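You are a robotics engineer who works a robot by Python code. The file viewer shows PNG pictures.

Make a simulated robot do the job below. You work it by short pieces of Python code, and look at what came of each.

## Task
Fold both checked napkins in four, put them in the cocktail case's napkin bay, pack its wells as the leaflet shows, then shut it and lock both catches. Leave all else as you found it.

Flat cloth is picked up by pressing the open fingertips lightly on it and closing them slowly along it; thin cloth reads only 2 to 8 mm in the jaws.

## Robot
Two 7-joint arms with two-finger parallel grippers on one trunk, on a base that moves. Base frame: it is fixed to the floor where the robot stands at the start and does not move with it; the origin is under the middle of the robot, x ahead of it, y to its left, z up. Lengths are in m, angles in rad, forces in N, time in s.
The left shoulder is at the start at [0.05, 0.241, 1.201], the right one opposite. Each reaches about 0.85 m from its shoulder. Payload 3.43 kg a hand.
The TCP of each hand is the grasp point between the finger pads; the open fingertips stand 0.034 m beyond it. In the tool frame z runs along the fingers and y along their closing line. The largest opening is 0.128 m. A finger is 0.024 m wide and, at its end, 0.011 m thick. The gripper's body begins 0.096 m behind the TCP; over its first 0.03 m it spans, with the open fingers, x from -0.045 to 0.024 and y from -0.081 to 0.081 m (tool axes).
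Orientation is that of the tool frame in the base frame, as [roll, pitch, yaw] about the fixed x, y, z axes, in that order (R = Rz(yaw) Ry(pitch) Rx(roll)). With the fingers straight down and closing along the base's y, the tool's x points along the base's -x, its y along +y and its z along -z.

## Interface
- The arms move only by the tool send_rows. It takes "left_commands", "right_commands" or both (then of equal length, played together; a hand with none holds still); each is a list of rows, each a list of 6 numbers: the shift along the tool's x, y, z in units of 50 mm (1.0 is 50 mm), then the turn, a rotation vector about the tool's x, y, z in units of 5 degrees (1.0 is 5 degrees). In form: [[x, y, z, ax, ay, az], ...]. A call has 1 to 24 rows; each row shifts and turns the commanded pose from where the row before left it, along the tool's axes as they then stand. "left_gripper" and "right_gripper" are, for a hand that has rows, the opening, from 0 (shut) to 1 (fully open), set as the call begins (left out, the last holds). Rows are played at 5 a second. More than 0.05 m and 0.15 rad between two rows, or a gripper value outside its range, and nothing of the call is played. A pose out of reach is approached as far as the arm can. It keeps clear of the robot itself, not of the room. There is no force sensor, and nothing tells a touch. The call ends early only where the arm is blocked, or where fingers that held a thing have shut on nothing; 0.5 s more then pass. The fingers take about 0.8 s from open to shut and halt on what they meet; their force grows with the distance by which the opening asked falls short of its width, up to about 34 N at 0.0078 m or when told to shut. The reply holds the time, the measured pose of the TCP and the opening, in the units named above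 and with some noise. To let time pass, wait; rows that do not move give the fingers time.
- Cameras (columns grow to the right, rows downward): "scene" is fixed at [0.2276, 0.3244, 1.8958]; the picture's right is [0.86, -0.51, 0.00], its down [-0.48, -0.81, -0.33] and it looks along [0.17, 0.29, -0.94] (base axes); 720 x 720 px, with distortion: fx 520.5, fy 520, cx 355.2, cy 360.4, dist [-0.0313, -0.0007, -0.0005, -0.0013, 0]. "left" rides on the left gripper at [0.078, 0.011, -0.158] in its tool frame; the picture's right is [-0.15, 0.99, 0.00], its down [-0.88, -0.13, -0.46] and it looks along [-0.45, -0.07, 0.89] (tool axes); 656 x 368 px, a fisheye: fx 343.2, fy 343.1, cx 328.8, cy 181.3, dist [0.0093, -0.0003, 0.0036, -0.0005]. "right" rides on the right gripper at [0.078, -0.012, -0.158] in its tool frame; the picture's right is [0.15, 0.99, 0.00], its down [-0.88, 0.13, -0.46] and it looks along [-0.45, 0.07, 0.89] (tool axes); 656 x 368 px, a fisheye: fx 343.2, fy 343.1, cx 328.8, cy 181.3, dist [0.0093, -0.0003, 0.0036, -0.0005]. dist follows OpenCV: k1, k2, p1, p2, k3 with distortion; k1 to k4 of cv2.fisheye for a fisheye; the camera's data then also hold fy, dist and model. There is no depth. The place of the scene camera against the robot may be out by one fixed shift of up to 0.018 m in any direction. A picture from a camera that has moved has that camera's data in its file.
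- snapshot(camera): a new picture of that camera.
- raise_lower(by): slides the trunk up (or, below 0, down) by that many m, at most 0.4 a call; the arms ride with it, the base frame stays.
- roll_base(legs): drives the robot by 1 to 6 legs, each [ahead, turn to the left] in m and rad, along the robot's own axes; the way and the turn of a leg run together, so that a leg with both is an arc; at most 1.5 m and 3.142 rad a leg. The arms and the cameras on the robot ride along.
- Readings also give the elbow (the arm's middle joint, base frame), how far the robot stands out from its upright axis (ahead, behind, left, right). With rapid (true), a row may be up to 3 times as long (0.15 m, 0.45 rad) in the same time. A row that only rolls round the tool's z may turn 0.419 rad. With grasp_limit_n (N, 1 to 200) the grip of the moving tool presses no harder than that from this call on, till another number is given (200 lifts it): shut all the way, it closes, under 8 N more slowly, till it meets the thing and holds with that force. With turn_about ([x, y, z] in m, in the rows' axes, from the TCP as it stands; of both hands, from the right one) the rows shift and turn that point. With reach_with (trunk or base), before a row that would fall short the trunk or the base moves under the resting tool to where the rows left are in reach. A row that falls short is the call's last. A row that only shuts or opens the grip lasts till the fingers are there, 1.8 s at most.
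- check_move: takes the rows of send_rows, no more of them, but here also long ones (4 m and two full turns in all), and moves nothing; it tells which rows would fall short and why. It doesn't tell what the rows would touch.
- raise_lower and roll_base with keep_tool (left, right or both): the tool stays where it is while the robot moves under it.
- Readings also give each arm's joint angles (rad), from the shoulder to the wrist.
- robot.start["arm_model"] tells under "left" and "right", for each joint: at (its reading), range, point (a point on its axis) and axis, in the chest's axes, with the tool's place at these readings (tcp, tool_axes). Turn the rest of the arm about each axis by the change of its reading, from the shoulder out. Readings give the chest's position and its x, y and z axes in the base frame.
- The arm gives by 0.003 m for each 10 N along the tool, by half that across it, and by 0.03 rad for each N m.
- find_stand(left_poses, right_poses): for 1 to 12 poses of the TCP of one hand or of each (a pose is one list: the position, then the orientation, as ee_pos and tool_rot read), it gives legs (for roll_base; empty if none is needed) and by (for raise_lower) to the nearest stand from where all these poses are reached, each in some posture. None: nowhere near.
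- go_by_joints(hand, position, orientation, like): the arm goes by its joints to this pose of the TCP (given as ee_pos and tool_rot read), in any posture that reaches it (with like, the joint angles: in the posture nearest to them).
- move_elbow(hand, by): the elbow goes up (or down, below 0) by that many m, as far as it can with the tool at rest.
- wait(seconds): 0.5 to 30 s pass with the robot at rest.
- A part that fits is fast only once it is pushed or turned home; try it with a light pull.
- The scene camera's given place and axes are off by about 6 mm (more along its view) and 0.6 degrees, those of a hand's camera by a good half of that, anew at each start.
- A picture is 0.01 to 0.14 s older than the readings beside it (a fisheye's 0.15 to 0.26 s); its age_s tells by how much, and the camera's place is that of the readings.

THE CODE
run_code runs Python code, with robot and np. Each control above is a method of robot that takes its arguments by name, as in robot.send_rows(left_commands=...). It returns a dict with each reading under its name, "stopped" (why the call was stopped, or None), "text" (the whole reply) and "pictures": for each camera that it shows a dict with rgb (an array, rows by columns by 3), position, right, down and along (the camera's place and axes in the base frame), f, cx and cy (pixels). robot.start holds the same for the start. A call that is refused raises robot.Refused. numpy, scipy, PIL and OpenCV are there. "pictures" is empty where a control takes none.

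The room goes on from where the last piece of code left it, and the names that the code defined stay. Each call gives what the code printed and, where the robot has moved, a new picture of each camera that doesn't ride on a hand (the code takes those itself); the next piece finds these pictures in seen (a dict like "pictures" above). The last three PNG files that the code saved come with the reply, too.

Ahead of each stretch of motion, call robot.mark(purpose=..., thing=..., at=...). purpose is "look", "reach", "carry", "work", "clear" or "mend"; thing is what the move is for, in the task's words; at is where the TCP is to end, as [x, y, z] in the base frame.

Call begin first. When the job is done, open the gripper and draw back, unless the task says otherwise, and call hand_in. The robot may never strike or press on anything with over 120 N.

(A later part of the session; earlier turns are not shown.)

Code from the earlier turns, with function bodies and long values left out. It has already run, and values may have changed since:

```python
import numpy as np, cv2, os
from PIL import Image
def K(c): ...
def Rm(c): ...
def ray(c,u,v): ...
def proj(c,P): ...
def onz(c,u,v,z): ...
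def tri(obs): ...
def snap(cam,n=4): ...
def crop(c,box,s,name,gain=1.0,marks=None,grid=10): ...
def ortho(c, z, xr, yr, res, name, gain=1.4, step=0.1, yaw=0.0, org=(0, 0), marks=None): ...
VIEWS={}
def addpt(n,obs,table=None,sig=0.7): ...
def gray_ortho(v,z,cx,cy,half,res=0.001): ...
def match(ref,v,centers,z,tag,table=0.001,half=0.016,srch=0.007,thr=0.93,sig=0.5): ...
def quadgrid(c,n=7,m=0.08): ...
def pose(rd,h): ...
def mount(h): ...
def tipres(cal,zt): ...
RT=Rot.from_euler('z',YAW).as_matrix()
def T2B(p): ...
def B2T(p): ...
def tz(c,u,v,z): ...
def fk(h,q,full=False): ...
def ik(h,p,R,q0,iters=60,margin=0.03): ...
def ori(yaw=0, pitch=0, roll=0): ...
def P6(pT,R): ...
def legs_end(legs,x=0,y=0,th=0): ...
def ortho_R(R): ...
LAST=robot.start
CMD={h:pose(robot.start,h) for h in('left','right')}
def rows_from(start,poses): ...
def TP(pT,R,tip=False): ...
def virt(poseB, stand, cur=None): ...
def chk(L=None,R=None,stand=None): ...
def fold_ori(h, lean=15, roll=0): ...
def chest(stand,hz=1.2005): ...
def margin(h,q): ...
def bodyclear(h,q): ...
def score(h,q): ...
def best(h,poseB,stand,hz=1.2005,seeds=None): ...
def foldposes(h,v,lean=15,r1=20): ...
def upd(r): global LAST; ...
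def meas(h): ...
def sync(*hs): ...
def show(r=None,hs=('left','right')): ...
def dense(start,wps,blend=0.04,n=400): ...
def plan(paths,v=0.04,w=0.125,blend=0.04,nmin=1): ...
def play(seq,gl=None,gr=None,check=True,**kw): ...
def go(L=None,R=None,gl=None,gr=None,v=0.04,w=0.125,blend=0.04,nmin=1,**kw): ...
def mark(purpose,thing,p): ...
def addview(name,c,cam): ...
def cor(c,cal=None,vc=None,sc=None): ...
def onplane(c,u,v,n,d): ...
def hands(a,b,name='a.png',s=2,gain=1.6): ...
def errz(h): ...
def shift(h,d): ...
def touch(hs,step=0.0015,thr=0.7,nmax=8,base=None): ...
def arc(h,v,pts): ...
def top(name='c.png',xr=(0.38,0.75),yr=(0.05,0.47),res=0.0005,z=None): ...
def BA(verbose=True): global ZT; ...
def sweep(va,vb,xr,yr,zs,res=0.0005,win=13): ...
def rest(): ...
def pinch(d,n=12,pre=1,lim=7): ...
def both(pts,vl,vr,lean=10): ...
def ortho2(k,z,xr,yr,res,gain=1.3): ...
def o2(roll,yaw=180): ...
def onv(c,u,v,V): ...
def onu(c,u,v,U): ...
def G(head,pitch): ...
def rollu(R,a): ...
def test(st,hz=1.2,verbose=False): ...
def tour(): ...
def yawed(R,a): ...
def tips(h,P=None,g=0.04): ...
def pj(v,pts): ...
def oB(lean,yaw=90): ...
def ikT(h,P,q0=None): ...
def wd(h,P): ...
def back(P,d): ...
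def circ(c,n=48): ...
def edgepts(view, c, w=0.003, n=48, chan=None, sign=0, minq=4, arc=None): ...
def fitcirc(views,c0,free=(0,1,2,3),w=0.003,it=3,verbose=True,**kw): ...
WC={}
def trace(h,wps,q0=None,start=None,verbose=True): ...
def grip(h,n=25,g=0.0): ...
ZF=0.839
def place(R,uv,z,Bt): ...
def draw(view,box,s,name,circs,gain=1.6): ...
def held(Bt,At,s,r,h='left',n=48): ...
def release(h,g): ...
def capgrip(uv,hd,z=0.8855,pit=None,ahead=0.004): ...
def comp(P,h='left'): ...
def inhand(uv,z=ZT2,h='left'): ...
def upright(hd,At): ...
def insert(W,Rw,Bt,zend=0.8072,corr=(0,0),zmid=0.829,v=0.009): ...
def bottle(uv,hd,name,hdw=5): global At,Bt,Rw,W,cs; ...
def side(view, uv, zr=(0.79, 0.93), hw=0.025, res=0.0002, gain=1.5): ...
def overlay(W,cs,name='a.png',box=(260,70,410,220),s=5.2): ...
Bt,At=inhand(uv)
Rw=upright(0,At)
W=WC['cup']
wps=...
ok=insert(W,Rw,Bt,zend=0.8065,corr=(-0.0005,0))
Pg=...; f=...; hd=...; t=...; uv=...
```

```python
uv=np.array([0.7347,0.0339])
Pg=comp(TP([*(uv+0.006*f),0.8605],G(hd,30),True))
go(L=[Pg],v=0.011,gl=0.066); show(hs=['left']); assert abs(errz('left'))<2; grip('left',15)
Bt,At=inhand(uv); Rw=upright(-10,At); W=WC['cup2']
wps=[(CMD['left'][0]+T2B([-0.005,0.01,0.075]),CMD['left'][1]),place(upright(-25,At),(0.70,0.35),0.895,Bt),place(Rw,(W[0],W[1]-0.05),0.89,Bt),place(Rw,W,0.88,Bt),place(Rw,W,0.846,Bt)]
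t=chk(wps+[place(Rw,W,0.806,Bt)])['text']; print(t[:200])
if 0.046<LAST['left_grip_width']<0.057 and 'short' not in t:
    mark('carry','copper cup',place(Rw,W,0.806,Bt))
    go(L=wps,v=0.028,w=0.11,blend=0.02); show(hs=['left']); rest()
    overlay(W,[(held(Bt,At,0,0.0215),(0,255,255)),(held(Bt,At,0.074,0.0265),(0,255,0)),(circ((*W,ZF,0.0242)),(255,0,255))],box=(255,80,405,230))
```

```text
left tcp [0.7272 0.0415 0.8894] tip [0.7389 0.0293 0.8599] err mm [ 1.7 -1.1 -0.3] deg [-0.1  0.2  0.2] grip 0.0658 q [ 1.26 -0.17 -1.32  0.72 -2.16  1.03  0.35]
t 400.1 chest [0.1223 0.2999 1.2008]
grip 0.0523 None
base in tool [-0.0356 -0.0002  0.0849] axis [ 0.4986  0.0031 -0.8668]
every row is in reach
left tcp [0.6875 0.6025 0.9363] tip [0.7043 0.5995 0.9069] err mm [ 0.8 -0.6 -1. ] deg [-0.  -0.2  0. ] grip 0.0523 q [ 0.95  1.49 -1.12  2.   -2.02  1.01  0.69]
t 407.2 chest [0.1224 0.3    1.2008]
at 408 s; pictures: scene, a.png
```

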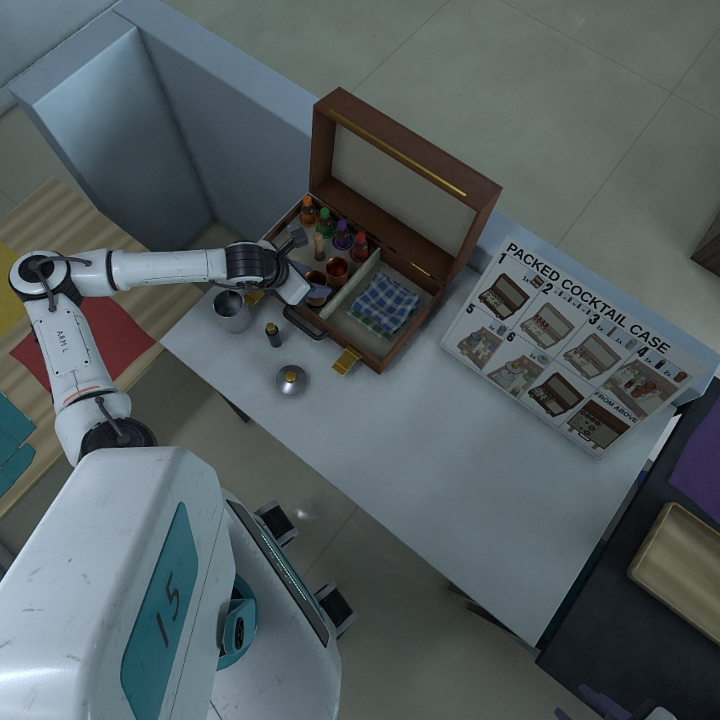

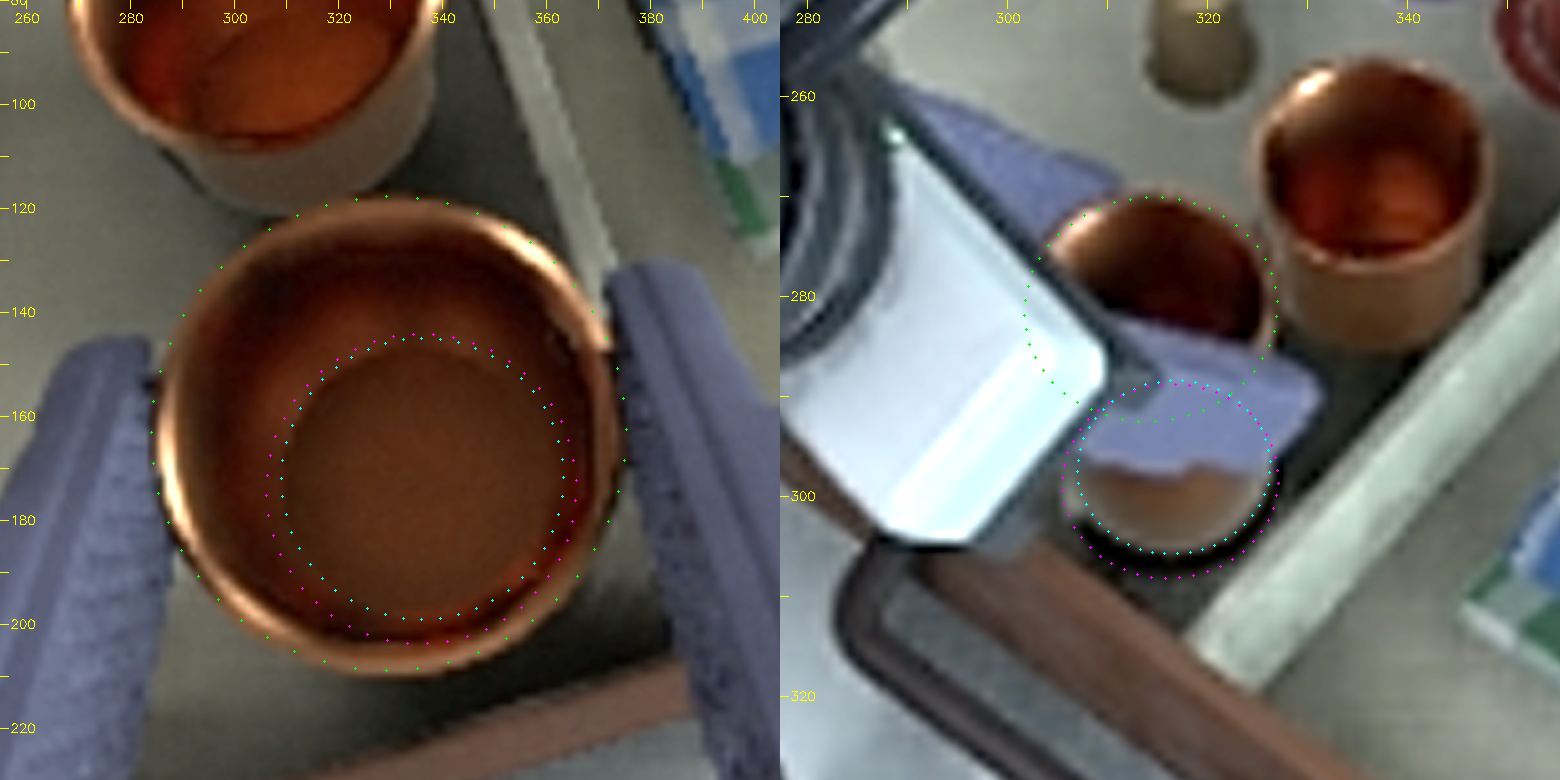

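```python
ok=insert(W,Rw,Bt,zend=0.8062,corr=(-0.0004,0))
if ok:
    b1=back(CMD['left'],0.06); mark('clear','copper cup',b1)
    release('left',0.061)
    hd=-10; f=np.array([np.cos(np.radians(hd)),np.sin(np.radians(hd))]); uv=np.array([0.571,0.617])
    Pg=TP([*(uv+0.003*f),0.851],G(hd,12),True)
    Lp=[b1,TP([0.60,0.612,0.935],G(hd,16),True),back(Pg,0.068)]
    t=chk(Lp+[Pg])['text']; print(t[:200])
    mark('reach','black atomizer',Pg)
    go(L=Lp,v=0.026,w=0.11,blend=0.02)
    show(hs=['left']); rest()
    addview('Lt',snap('left',4),'left'); crop(VIEWS['Lt'],(0,0,656,368),2,'a.png',1.4,grid=20)
    c2=fitcirc(['Lt','Ls'],(*uv,0.889,0.009),free=(0,1,2,3),w=0.002,chan=(-1,-0.5,1))
    c3=fitcirc(['Lt'],(*c2[:2],0.868,0.0135),free=(0,1,3),w=0.002,chan=(1,1,1),arc=[(50,310)])
    draw('Lt',(270,70,400,190),6,'c.png',[(circ(c2),(255,255,0)),(circ(c3),(255,255,0))],1.3)
```

```text
mid err 0.1
end err 0.1 base at [0.6977 0.6006 0.8063]
every row is in reach
left tcp [0.554  0.6195 0.9508] tip [0.5609 0.6181 0.9175] err mm [ 1.  -0.7  0. ] deg [-0.2  0.2  0. ] grip 0.0612 q [ 1.02  1.71 -1.14  2.25 -1.7   1.27  0.65]
t 412.8 chest [0.1225 0.2999 1.2007]
[0.5709 0.6159 0.8895 0.0089] {'Lt': 48, 'Ls': 48} med px 0.21
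[0.5706 0.6163 0.868  0.0138] {'Lt': 35} med px 0.10
at 413 s; pictures: scene, a.png, c.png
```

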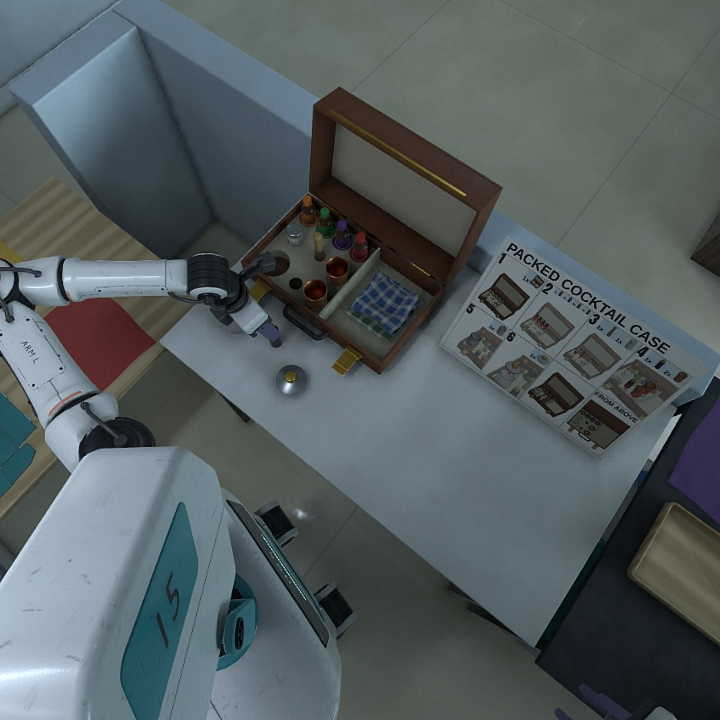

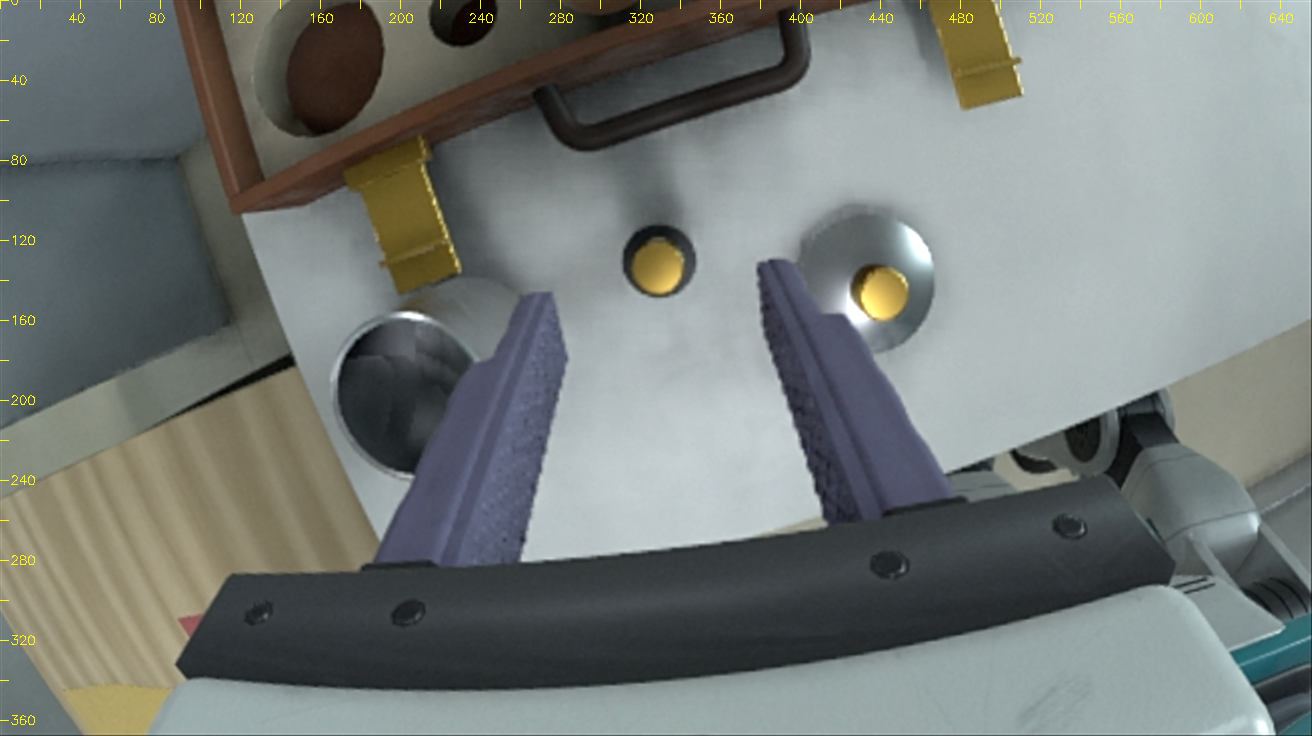

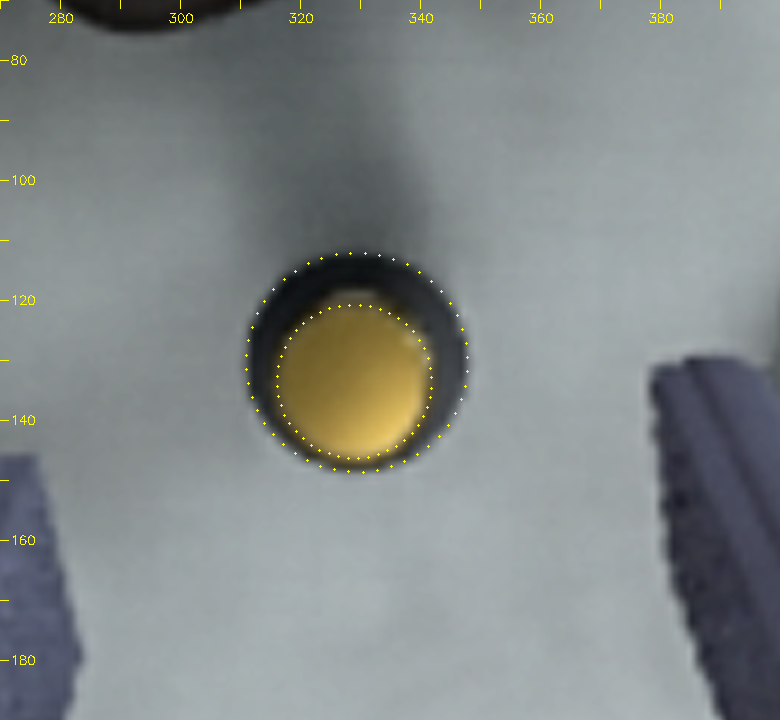

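```python
show(hs=['left'])
hd=-10; f=np.array([np.cos(np.radians(hd)),np.sin(np.radians(hd))]); uv=np.array([0.5707,0.6161])
Pg=comp(TP([*(uv+0.003*f),0.851],G(hd,12),True))
go(L=[Pg],v=0.015,gl=0.045); show(hs=['left']); assert abs(errz('left'))<2; grip('left',20)
Bt,At=inhand(uv); Rw=upright(0,At); W=WC['atom']
wps=[(CMD['left'][0]+[0,0,0.085],CMD['left'][1]),place(Rw,(W[0]-0.04,W[1]),0.886,Bt),place(Rw,W,0.884,Bt),place(Rw,W,0.846,Bt)]
t=chk(wps+[place(Rw,W,0.806,Bt)])['text']; print(t[:200])
if 0.024<LAST['left_grip_width']<0.03 and 'short' not in t:
    mark('carry','black atomizer',place(Rw,W,0.806,Bt))
    go(L=wps,v=0.022,w=0.11,blend=0.012); show(hs=['left']); rest()
    overlay(W,[(held(Bt,At,0,0.0137),(0,255,255)),(held(Bt,At,0.0695,0.0137),(0,255,0)),(circ((*W,ZF,0.0152)),(255,0,255))],box=(255,80,405,230))
```

```text
left tcp [0.5538 0.6193 0.9508] tip [0.5607 0.618  0.9175] err mm [ 0.7 -0.8  0. ] deg [-0.2  0.1  0. ] grip 0.0612 q [ 1.02  1.71 -1.14  2.25 -1.7   1.27  0.65]
t 413.3 chest [0.1223 0.2999 1.2007]
left tcp [0.5667 0.616  0.8839] tip [0.5735 0.6148 0.8506] err mm [ 0.7 -1.6 -0.3] deg [-0.1  0.3  0.1] grip 0.0451 q [ 0.91  1.61 -1.23  2.17 -1.87  1.13  0.7 ]
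t 414.9 chest [0.1223 0.2999 1.2007]
grip 0.0269 None
base in tool [-0.0138 -0.0003  0.0842] axis [ 0.2045  0.0016 -0.9789]
every row is in reach
left tcp [0.6947 0.6622 0.9306] tip [0.7016 0.6622 0.8973] err mm [ 0.7 -1.  -0.6] deg [-0.   0.1  0.1] grip 0.0269 q [ 1.01  1.34 -1.03  1.65 -1.79  1.4   0.53]
t 419.5 chest [0.1225 0.2999 1.2007]
at 420 s; pictures: scene, a.png
```

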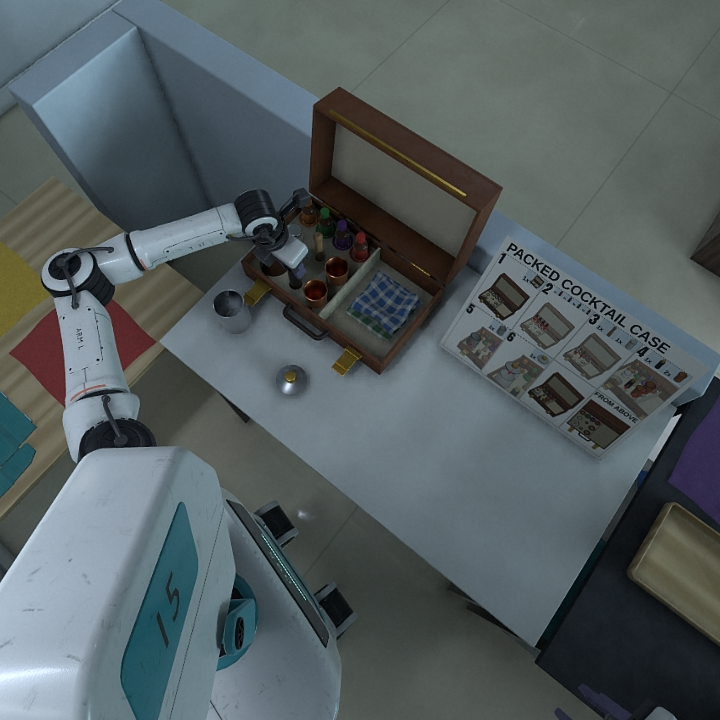

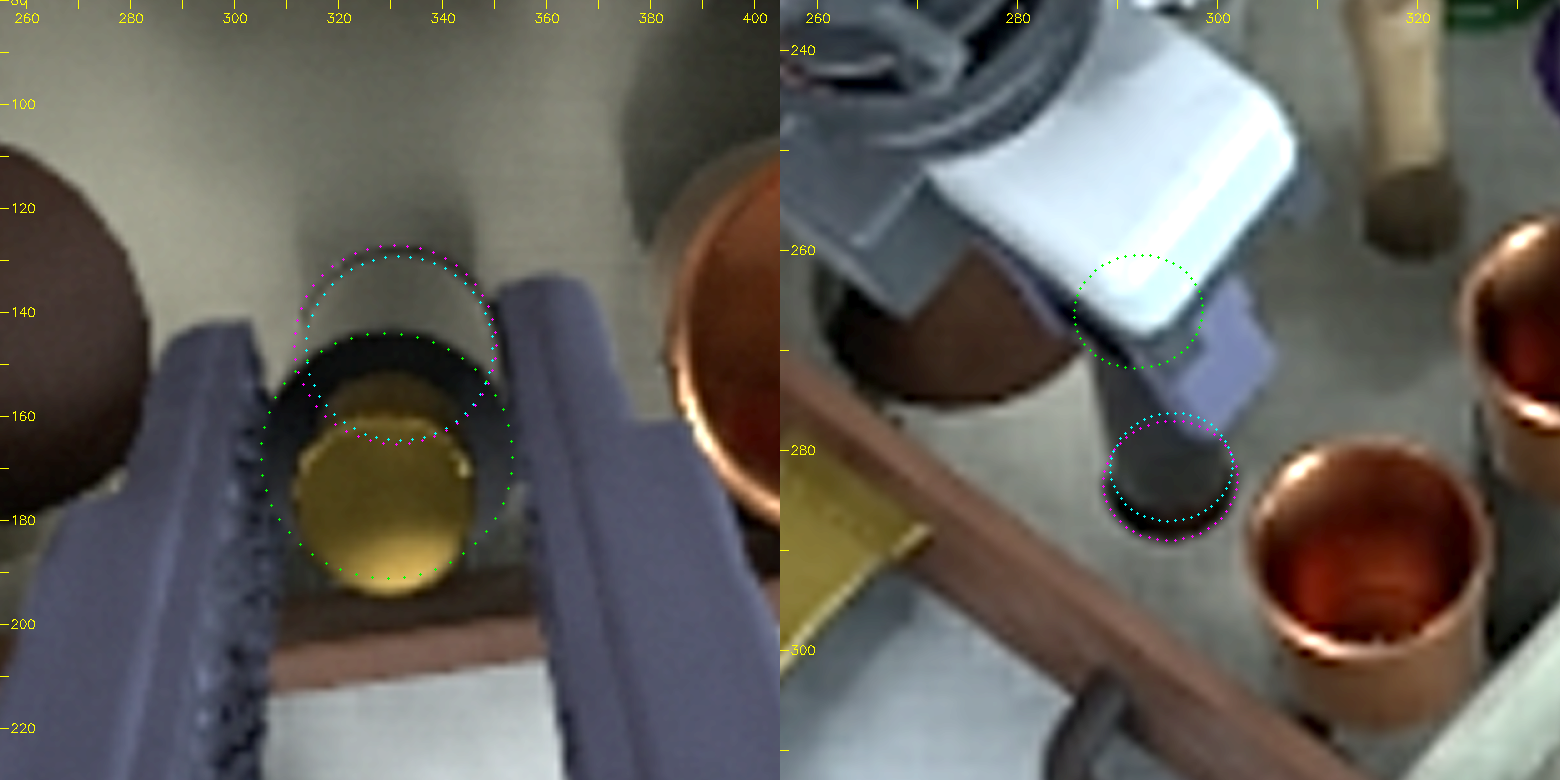

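```python
ok=insert(W,Rw,Bt,zend=0.8058,corr=(-0.0005,0))
if ok:
    b1=back(CMD['left'],0.068); mark('clear','black atomizer',b1)
    release('left',0.036)
    hd=0; f=np.array([1.,0]); uv=np.array([0.5538,0.7205])
    Pg=TP([*(uv+0.003*f),0.869],G(hd,12),True)
    Lp=[b1,TP([0.60,0.70,0.94],G(hd,12),True),back(Pg,0.064)]
    t=chk(Lp+[Pg])['text']; print(t[:200])
    mark('reach','shaker tin',Pg)
    sq=plan({'left':Lp},0.024,0.11,0.02); k=next(i for i,(p,R) in enumerate(sq['left']) if (p+R[:,2]*0.034)[2]>0.912)+1
    play({'left':sq['left'][:k]}); play({'left':sq['left'][k:]},gl=0.086)
    show(hs=['left']); rest()
    addview('Lu',snap('left',4),'left'); crop(VIEWS['Lu'],(0,0,656,368),2,'a.png',1.4,grid=20)
    c2=fitcirc(['Lu'],(*uv,0.8924,0.0337),free=(0,1,3),w=0.0012)
    c3=fitcirc(['Lu','Ls','Lt'],(*uv,0.8924,0.0310),w=0.0012,chan=(1,1,1))
    draw('Lu',(260,60,400,200),6,'c.png',[(circ(c2),(255,255,0)),(circ(c3),(255,0,255))],1.3)
    Image.fromarray(np.hstack([side(v,c3[:2],(0.78,0.91),0.045,0.00025) for v in('Lc1','Lr','Ls','S0')])).save('b.png')
```

```text
mid err -0.1
end err 0.6 base at [0.6974 0.6633 0.8064]
every row is in reach
left tcp [0.5374 0.7198 0.964 ] tip [0.5445 0.7197 0.9308] err mm [ 1.  -0.7 -0.9] deg [-0.1 -0.1  0.2] grip 0.0859 q [ 1.04  1.97 -1.21  2.15 -1.57  1.16  0.48]
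t 426.3 chest [0.1224 0.3    1.2008]
[0.5541 0.7209 0.8924 0.0338] {'Lu': 36} med px 0.18
[0.554  0.7208 0.891  0.0308] {'Lu': 35, 'Ls': 40, 'Lt': 31} med px 0.21
at 427 s; pictures: scene, a.png, c.png, b.png
```

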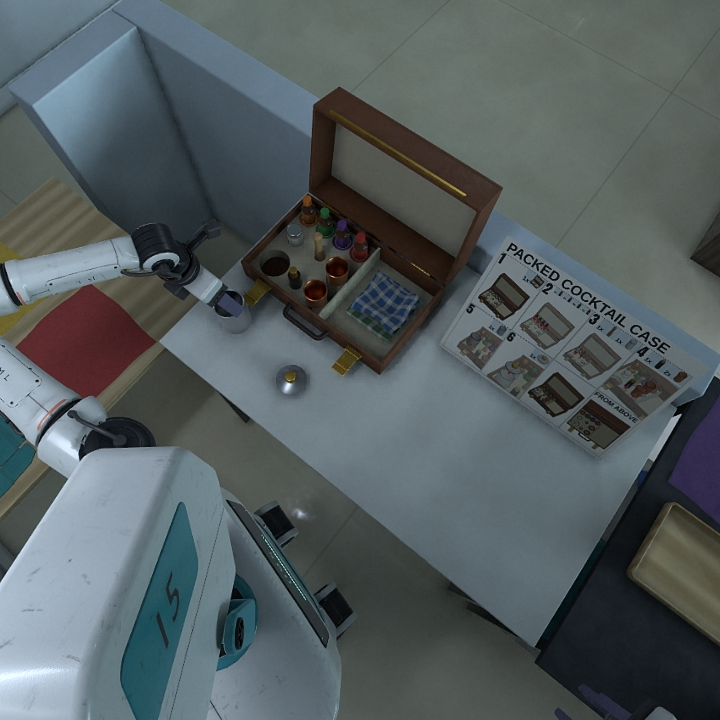

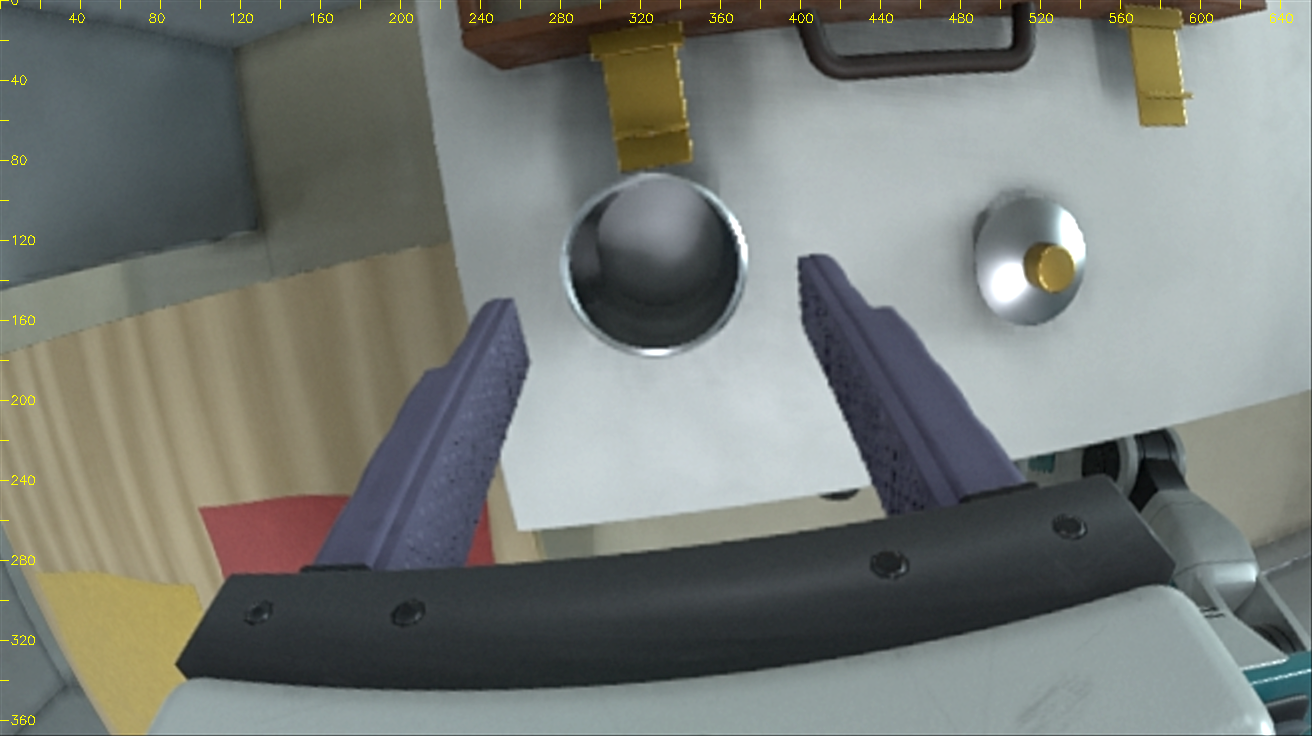

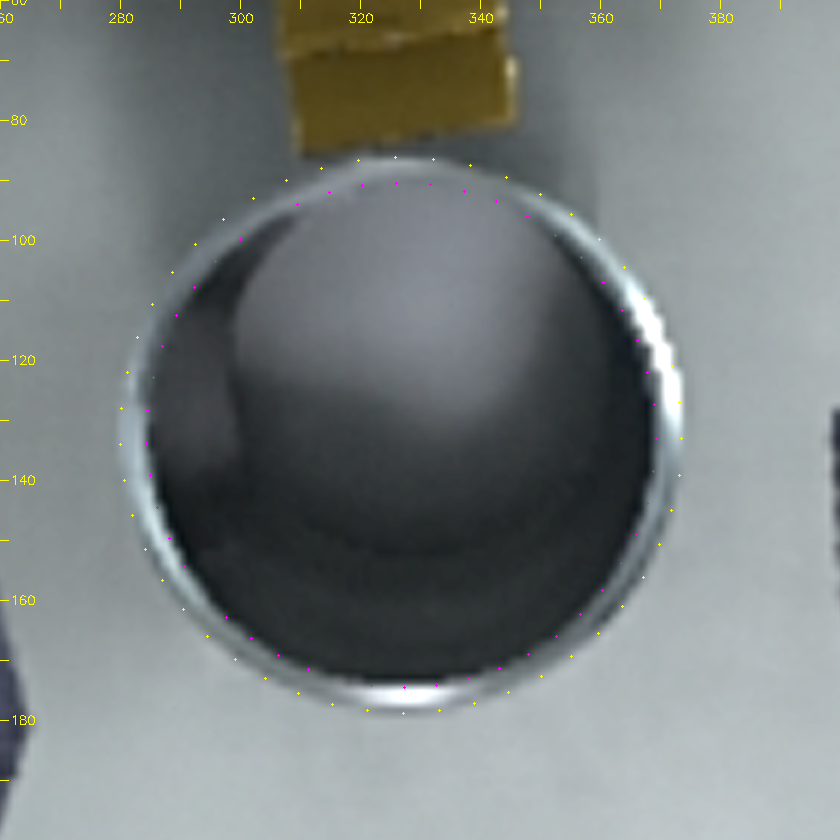

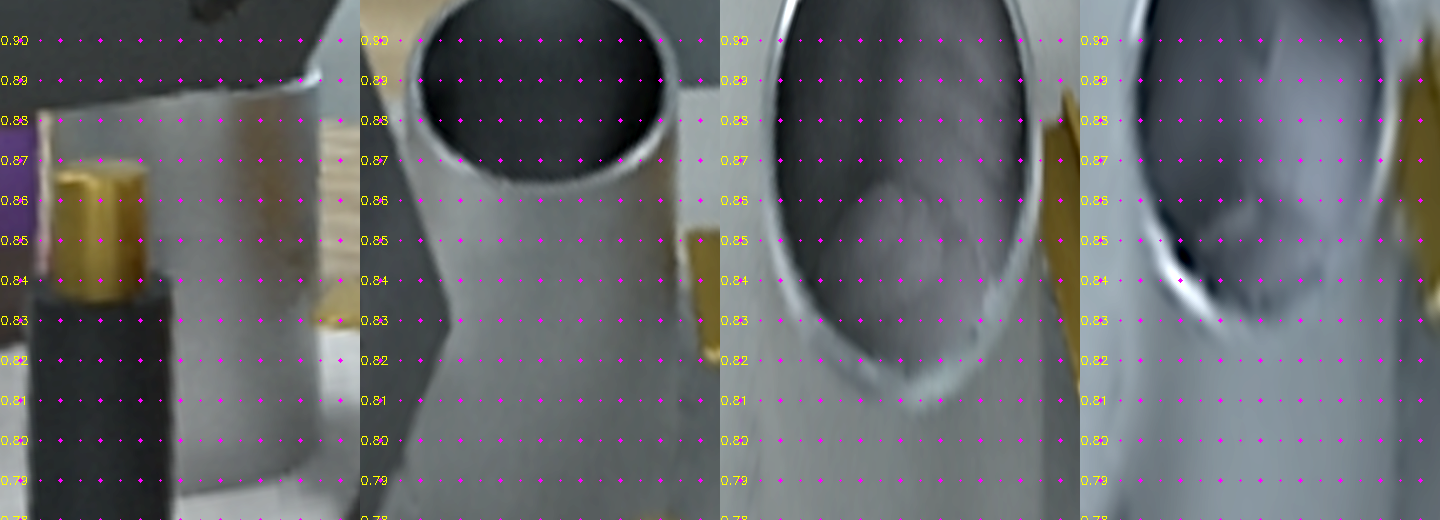

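```python
uv=np.array([0.5541,0.7208])
Pg=comp(TP([*(uv+0.003*f),0.8695],G(0,12),True))
go(L=[Pg],v=0.016); show(hs=['left']); assert abs(errz('left'))<2; grip('left',20)
Bt,At=inhand(uv); Rw=upright(0,At); W=WC['tin']
wps=[(CMD['left'][0]+[0,0,0.085],CMD['left'][1]),place(Rw,W,0.884,Bt),place(Rw,W,0.846,Bt)]
t=chk(wps+[place(Rw,W,0.806,Bt)])['text']; print(t[:200])
if 0.06<LAST['left_grip_width']<0.072 and 'short' not in t:
    mark('carry','shaker tin',place(Rw,W,0.806,Bt))
    go(L=wps,v=0.022,w=0.11,blend=0.012); show(hs=['left']); rest()
    overlay(W,[(held(Bt,At,0,0.0337),(0,255,255)),(held(Bt,At,0.0935,0.0337),(0,255,0)),(circ((*W,ZF,0.0351)),(255,0,255))],box=(255,85,405,235))
```

```text
left tcp [0.5495 0.7208 0.9028] tip [0.5566 0.7208 0.8695] err mm [ 0.4 -1.3 -0.4] deg [-0.1  0.   0.1] grip 0.0859 q [ 0.96  1.87 -1.33  2.08 -1.7   1.    0.52]
t 428.2 chest [0.1224 0.2998 1.2008]
grip 0.0672 None
base in tool [-0.0171 -0.      0.103 ] axis [ 0.2075  0.0016 -0.9782]
every row is in reach
left tcp [0.7038 0.7347 0.95  ] tip [0.7108 0.7347 0.9167] err mm [ 0.9 -0.9 -0.3] deg [0.  0.  0.1] grip 0.0672 q [ 1.02  1.4  -0.98  1.48 -1.72  1.4   0.3 ]
t 433.1 chest [0.1225 0.2999 1.1999]
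at 434 s; pictures: scene, a.png
```

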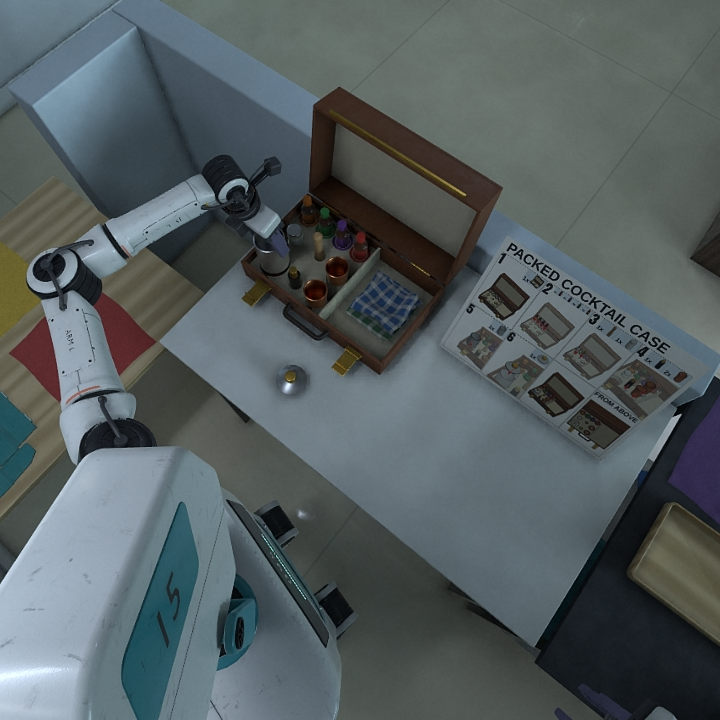

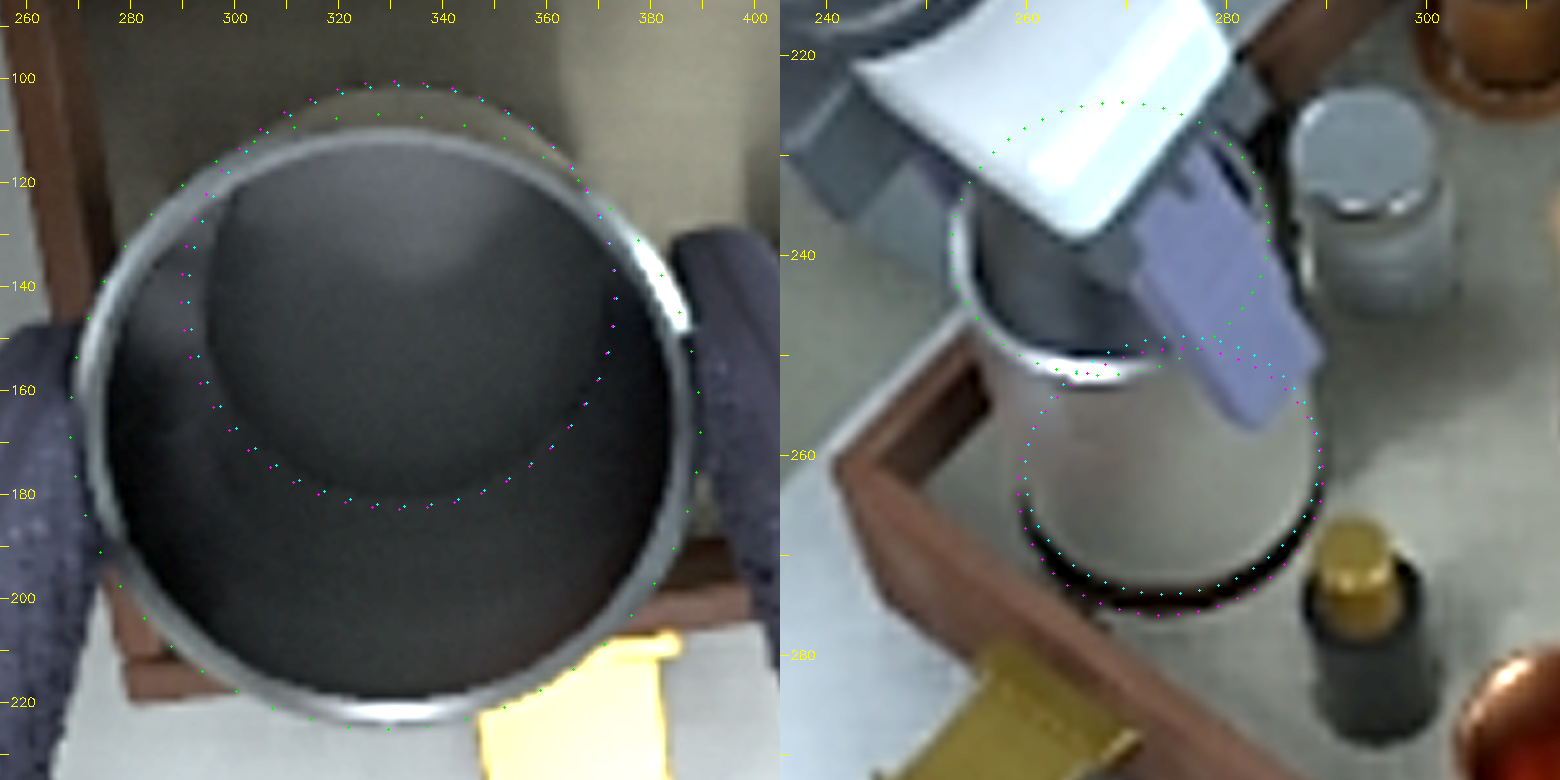

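```python
ok=insert(W,Rw,Bt,zend=0.8058,corr=(-0.0004,0))
if ok:
    b1=back(CMD['left'],0.055); mark('clear','shaker tin',b1)
    release('left',0.077)
    uv=np.array([0.524,0.5288]); hd=-10; f=np.array([np.cos(np.radians(hd)),np.sin(np.radians(hd))])
    Pg=TP([*(uv+0.001*f),0.822],G(hd,8),True)
    Lp=[b1,TP([0.62,0.66,0.935],G(-4,10),True),TP([0.525,0.545,0.90],G(hd,8),True),back(Pg,0.05)]
    t=chk(Lp+[Pg])['text']; print(t[:200])
    mark('reach','lid of the tin',Pg)
    sq=plan({'left':Lp},0.028,0.11,0.02); k=next(i for i,(p,R) in enumerate(sq['left']) if (p+R[:,2]*0.034)[2]>0.915)+1
    play({'left':sq['left'][:k]}); addview('Lv',snap('left',3),'left'); play({'left':sq['left'][k:]},gl=0.042)
    show(hs=['left']); rest()
    addview('Lw',snap('left',4),'left'); crop(VIEWS['Lw'],(0,0,656,368),2,'a.png',1.4,grid=20)
    addview('S',snap('scene',5),'scene')
    cl_=fitcirc(['Lw','Lt','Ls','Lu'],(0.5242,0.5288,0.809,0.0343),w=0.0015)
    ck=fitcirc(['Lw','Lt','Ls'],(0.524,0.5288,0.835,0.011),w=0.0015,chan=(-1,-0.5,1))
    ct=fitcirc(['S'],(*W,0.898,0.0308),free=(0,1,3),w=0.002,chan=(1,1,1)); ct2=fitcirc(['Lv'],(*W,0.898,0.0308),free=(0,1,3),w=0.002,chan=(1,1,1))
    a=draw('Lw',(260,60,400,200),5,None,[(circ(cl_),(255,255,0)),(circ(ck),(255,0,255))],1.3); b=draw('Lv',(260,60,400,200),5,None,[(circ(ct2),(255,255,0))],1.3)
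    Image.fromarray(np.hstack([a,b])).save('c.png')
    Image.fromarray(np.hstack([side(v,cl_[:2],(0.78,0.86),0.045,0.0002) for v in('Lc1','Lu','Lp')])).save('b.png')
```

```text
mid err 0.0
end err 0.6 base at [0.707  0.7357 0.8064]
every row is in reach
left tcp [0.5146 0.5292 0.9053] tip [0.5193 0.5284 0.8716] err mm [ 1.1 -1.4  0.1] deg [-0.1 -0.1  0.1] grip 0.042 q [ 0.94  1.43 -1.16  2.39 -1.91  1.41  1.03]
t 440.6 chest [0.1223 0.2999 1.1993]
[0.5241 0.5288 0.8101 0.034 ] {'Lw': 42, 'Lt': 30, 'Ls': 43, 'Lu': 43} med px 0.19
[0.5246 0.5282 0.8354 0.0113] {'Lw': 35, 'Lt': 47, 'Ls': 48} med px 0.23
[0.7075 0.7371 0.898  0.0307] {'S': 47} med px 0.13
[0.7068 0.7355 0.898  0.031 ] {'Lv': 43} med px 0.29
at 441 s; pictures: scene, a.png, c.png, b.png
```

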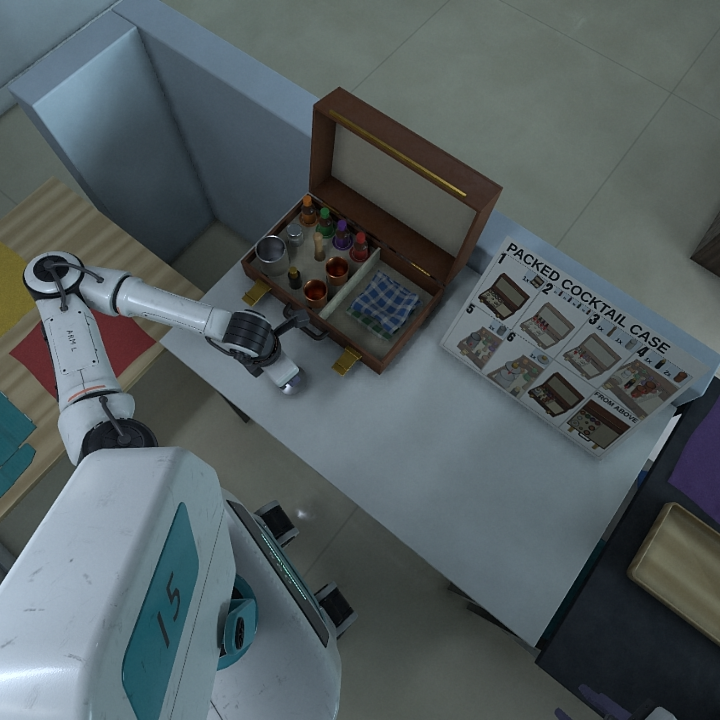

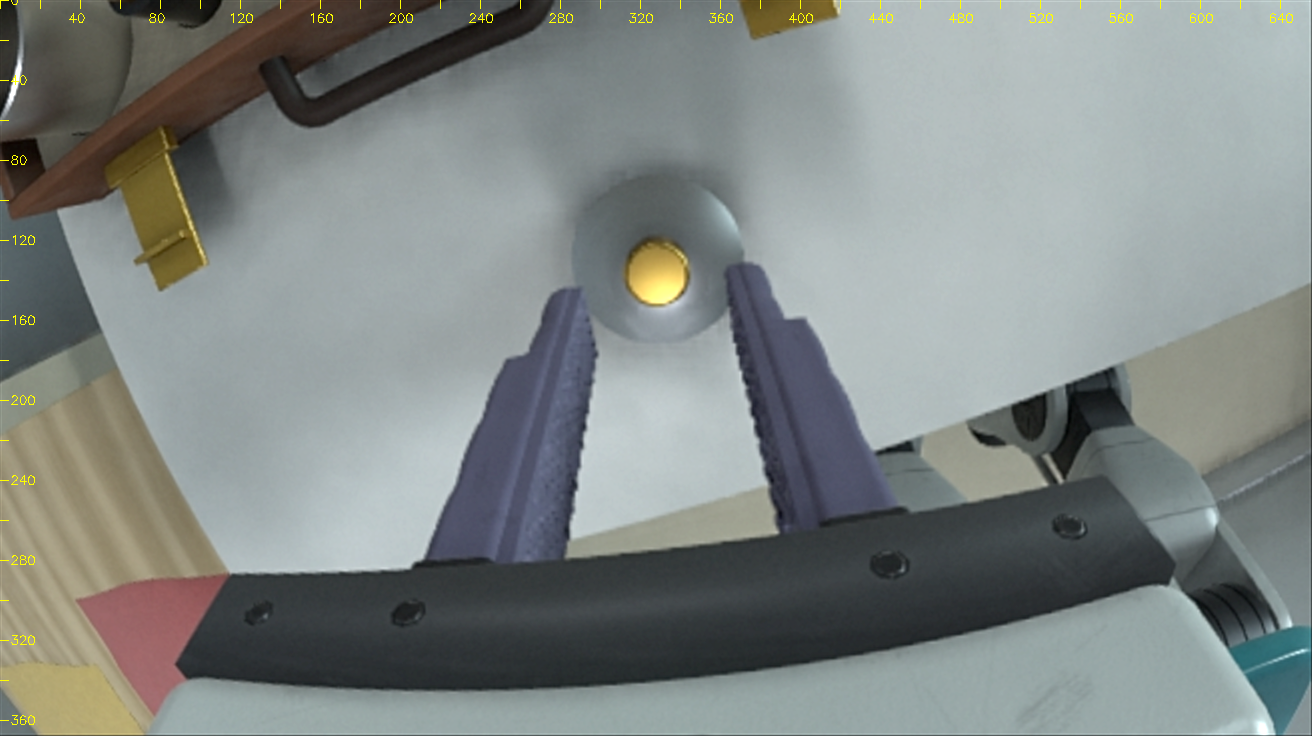

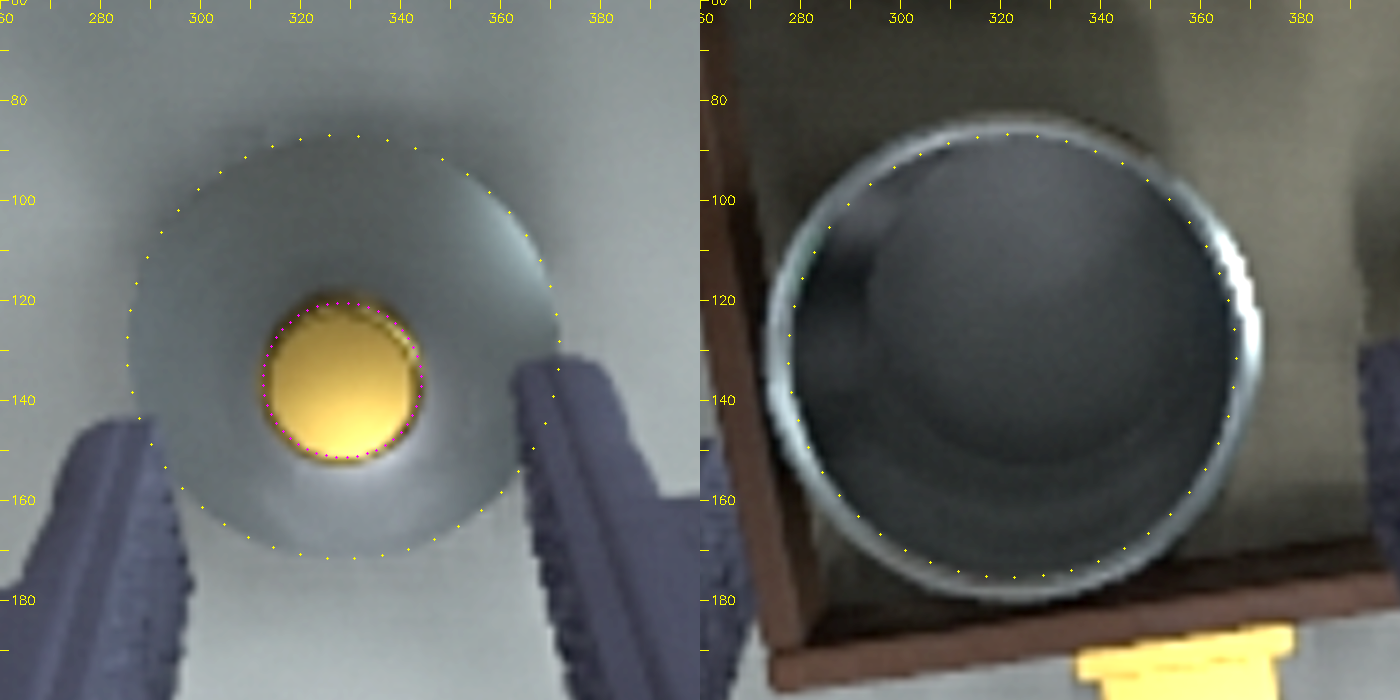

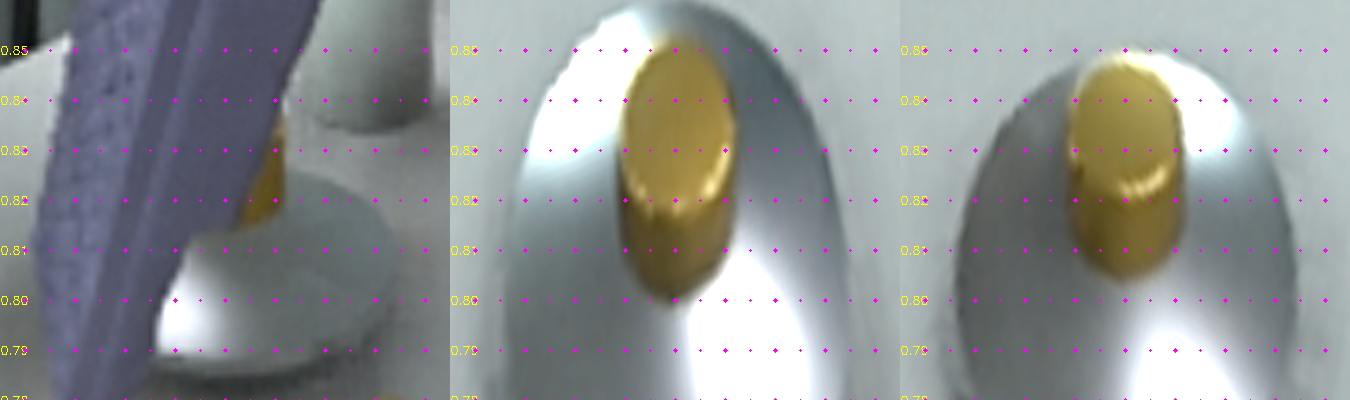

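```python
uv=np.array([0.5243,0.5286])
Pg=comp(TP([*(uv+0.001*f),0.8238],G(hd,8),True))
go(L=[Pg],v=0.014); show(hs=['left']); assert abs(errz('left'))<2; grip('left',34)
Bt,At=inhand(uv); Rw=upright(0,At); W=np.array([0.7069,0.7356])
wps=[(CMD['left'][0]+[0,0,0.07],CMD['left'][1]),place(upright(-4,At),(0.60,0.66),0.92,Bt),place(Rw,W,0.925,Bt),place(Rw,W,0.905,Bt)]
t=chk(wps+[place(Rw,W,0.88,Bt)])['text']; print(t[:200])
if 0.019<LAST['left_grip_width']<0.026 and 'short' not in t:
    mark('carry','lid of the tin',place(Rw,W,0.889,Bt))
    go(L=wps,v=0.026,w=0.11,blend=0.015); show(hs=['left']); rest()
    overlay(W+[0.012,0.012],[(held(Bt,At,0.011,0.034),(0,255,255)),(held(Bt,At,0.037,0.0113),(0,255,0)),(circ((*W,0.898,0.0337)),(255,0,255))],box=(255,85,405,235))
```

```text
left tcp [0.5207 0.5296 0.8569] tip [0.5254 0.5288 0.8232] err mm [ 1.1 -0.8 -0.4] deg [-0.1 -0.   0.2] grip 0.042 q [ 0.84  1.38 -1.23  2.31 -2.05  1.31  1.03]
t 442.6 chest [0.1223 0.2999 1.1993]
grip 0.0223 None
base in tool [-0.005  0.     0.059] axis [ 0.1395  0.0016 -0.9902]
every row is in reach
left tcp [0.7047 0.7346 0.9642] tip [0.7096 0.7347 0.9305] err mm [ 1.1 -1.   0.1] deg [ 0.2 -0.2  0. ] grip 0.0223 q [ 1.06  1.34 -0.94  1.41 -1.74  1.54  0.26]
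t 447.7 chest [0.1224 0.3    1.1993]
at 448 s; pictures: scene, a.png
```

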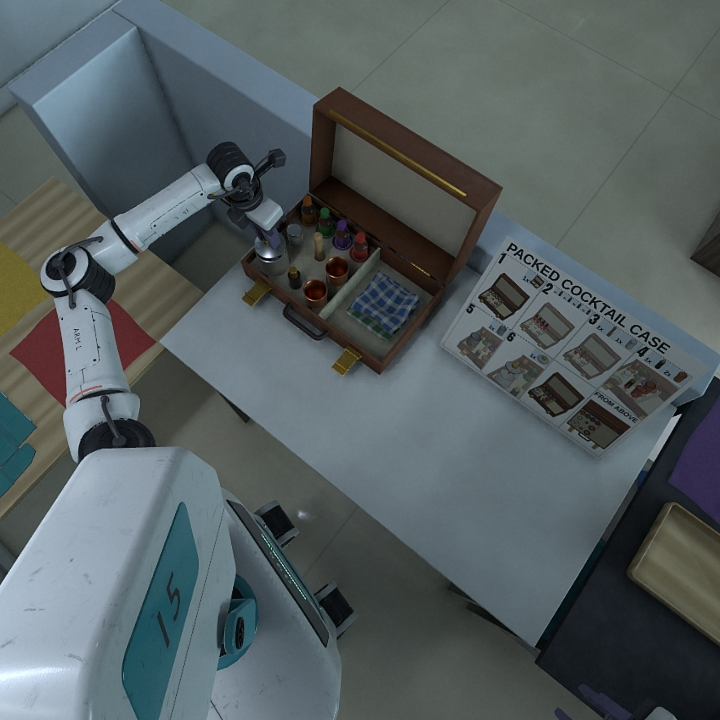

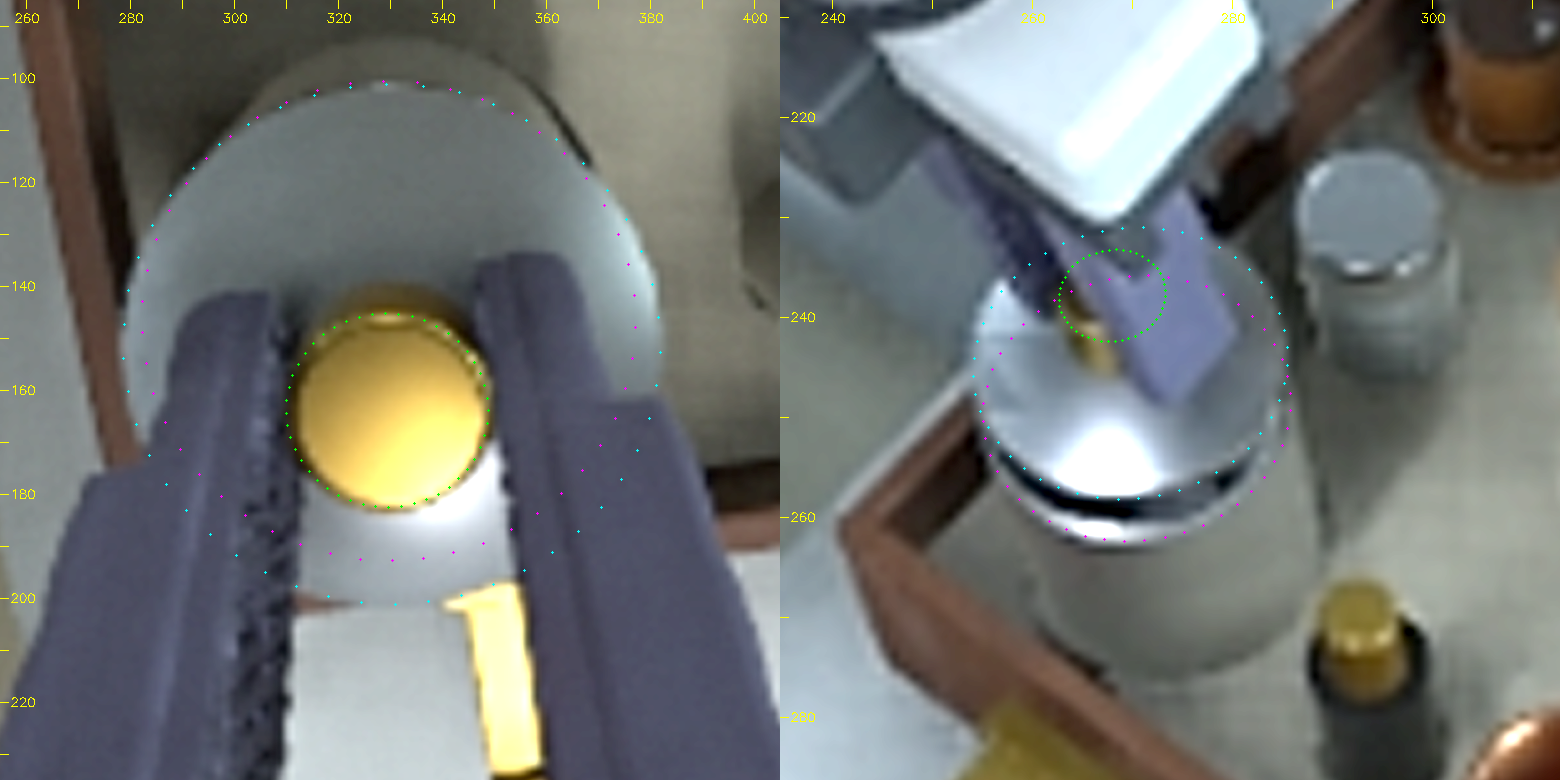

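```python
e=RT.T@(meas('left')[0]-CMD['left'][0]); Wc=W-e[:2]
def basez(): p,R=meas('left'); return B2T(p+R@Bt)
mark('work','lid of the tin',place(Rw,W,0.888,Bt))
log=[]
for z in (0.894,0.889,0.885,0.881):
    go(L=[place(Rw,Wc,z,Bt)],v=0.004,check=False); b=basez(); print(z,b.round(4),'lag mm %.1f'%((b[2]-z)*1000),LAST['left_grip_width'])
    if b[2]-z>0.006: break
rest(); print(basez().round(4))
overlay(W+[0.012,0.012],[(held(Bt,At,0.011,0.034),(0,255,255)),(held(Bt,At,0.037,0.0113),(0,255,0)),(circ((*W,0.898,0.0337)),(255,0,255))],box=(255,85,405,235))
```

```text
0.894 [0.7067 0.7354 0.8939] lag mm -0.1 0.0223
0.889 [0.7069 0.7359 0.8894] lag mm 0.4 0.0223
0.885 [0.707  0.7359 0.8893] lag mm 4.3 0.0223
0.881 [0.7073 0.736  0.8892] lag mm 8.2 0.0223
[0.7073 0.736  0.8892]
at 452 s; pictures: scene, a.png
```

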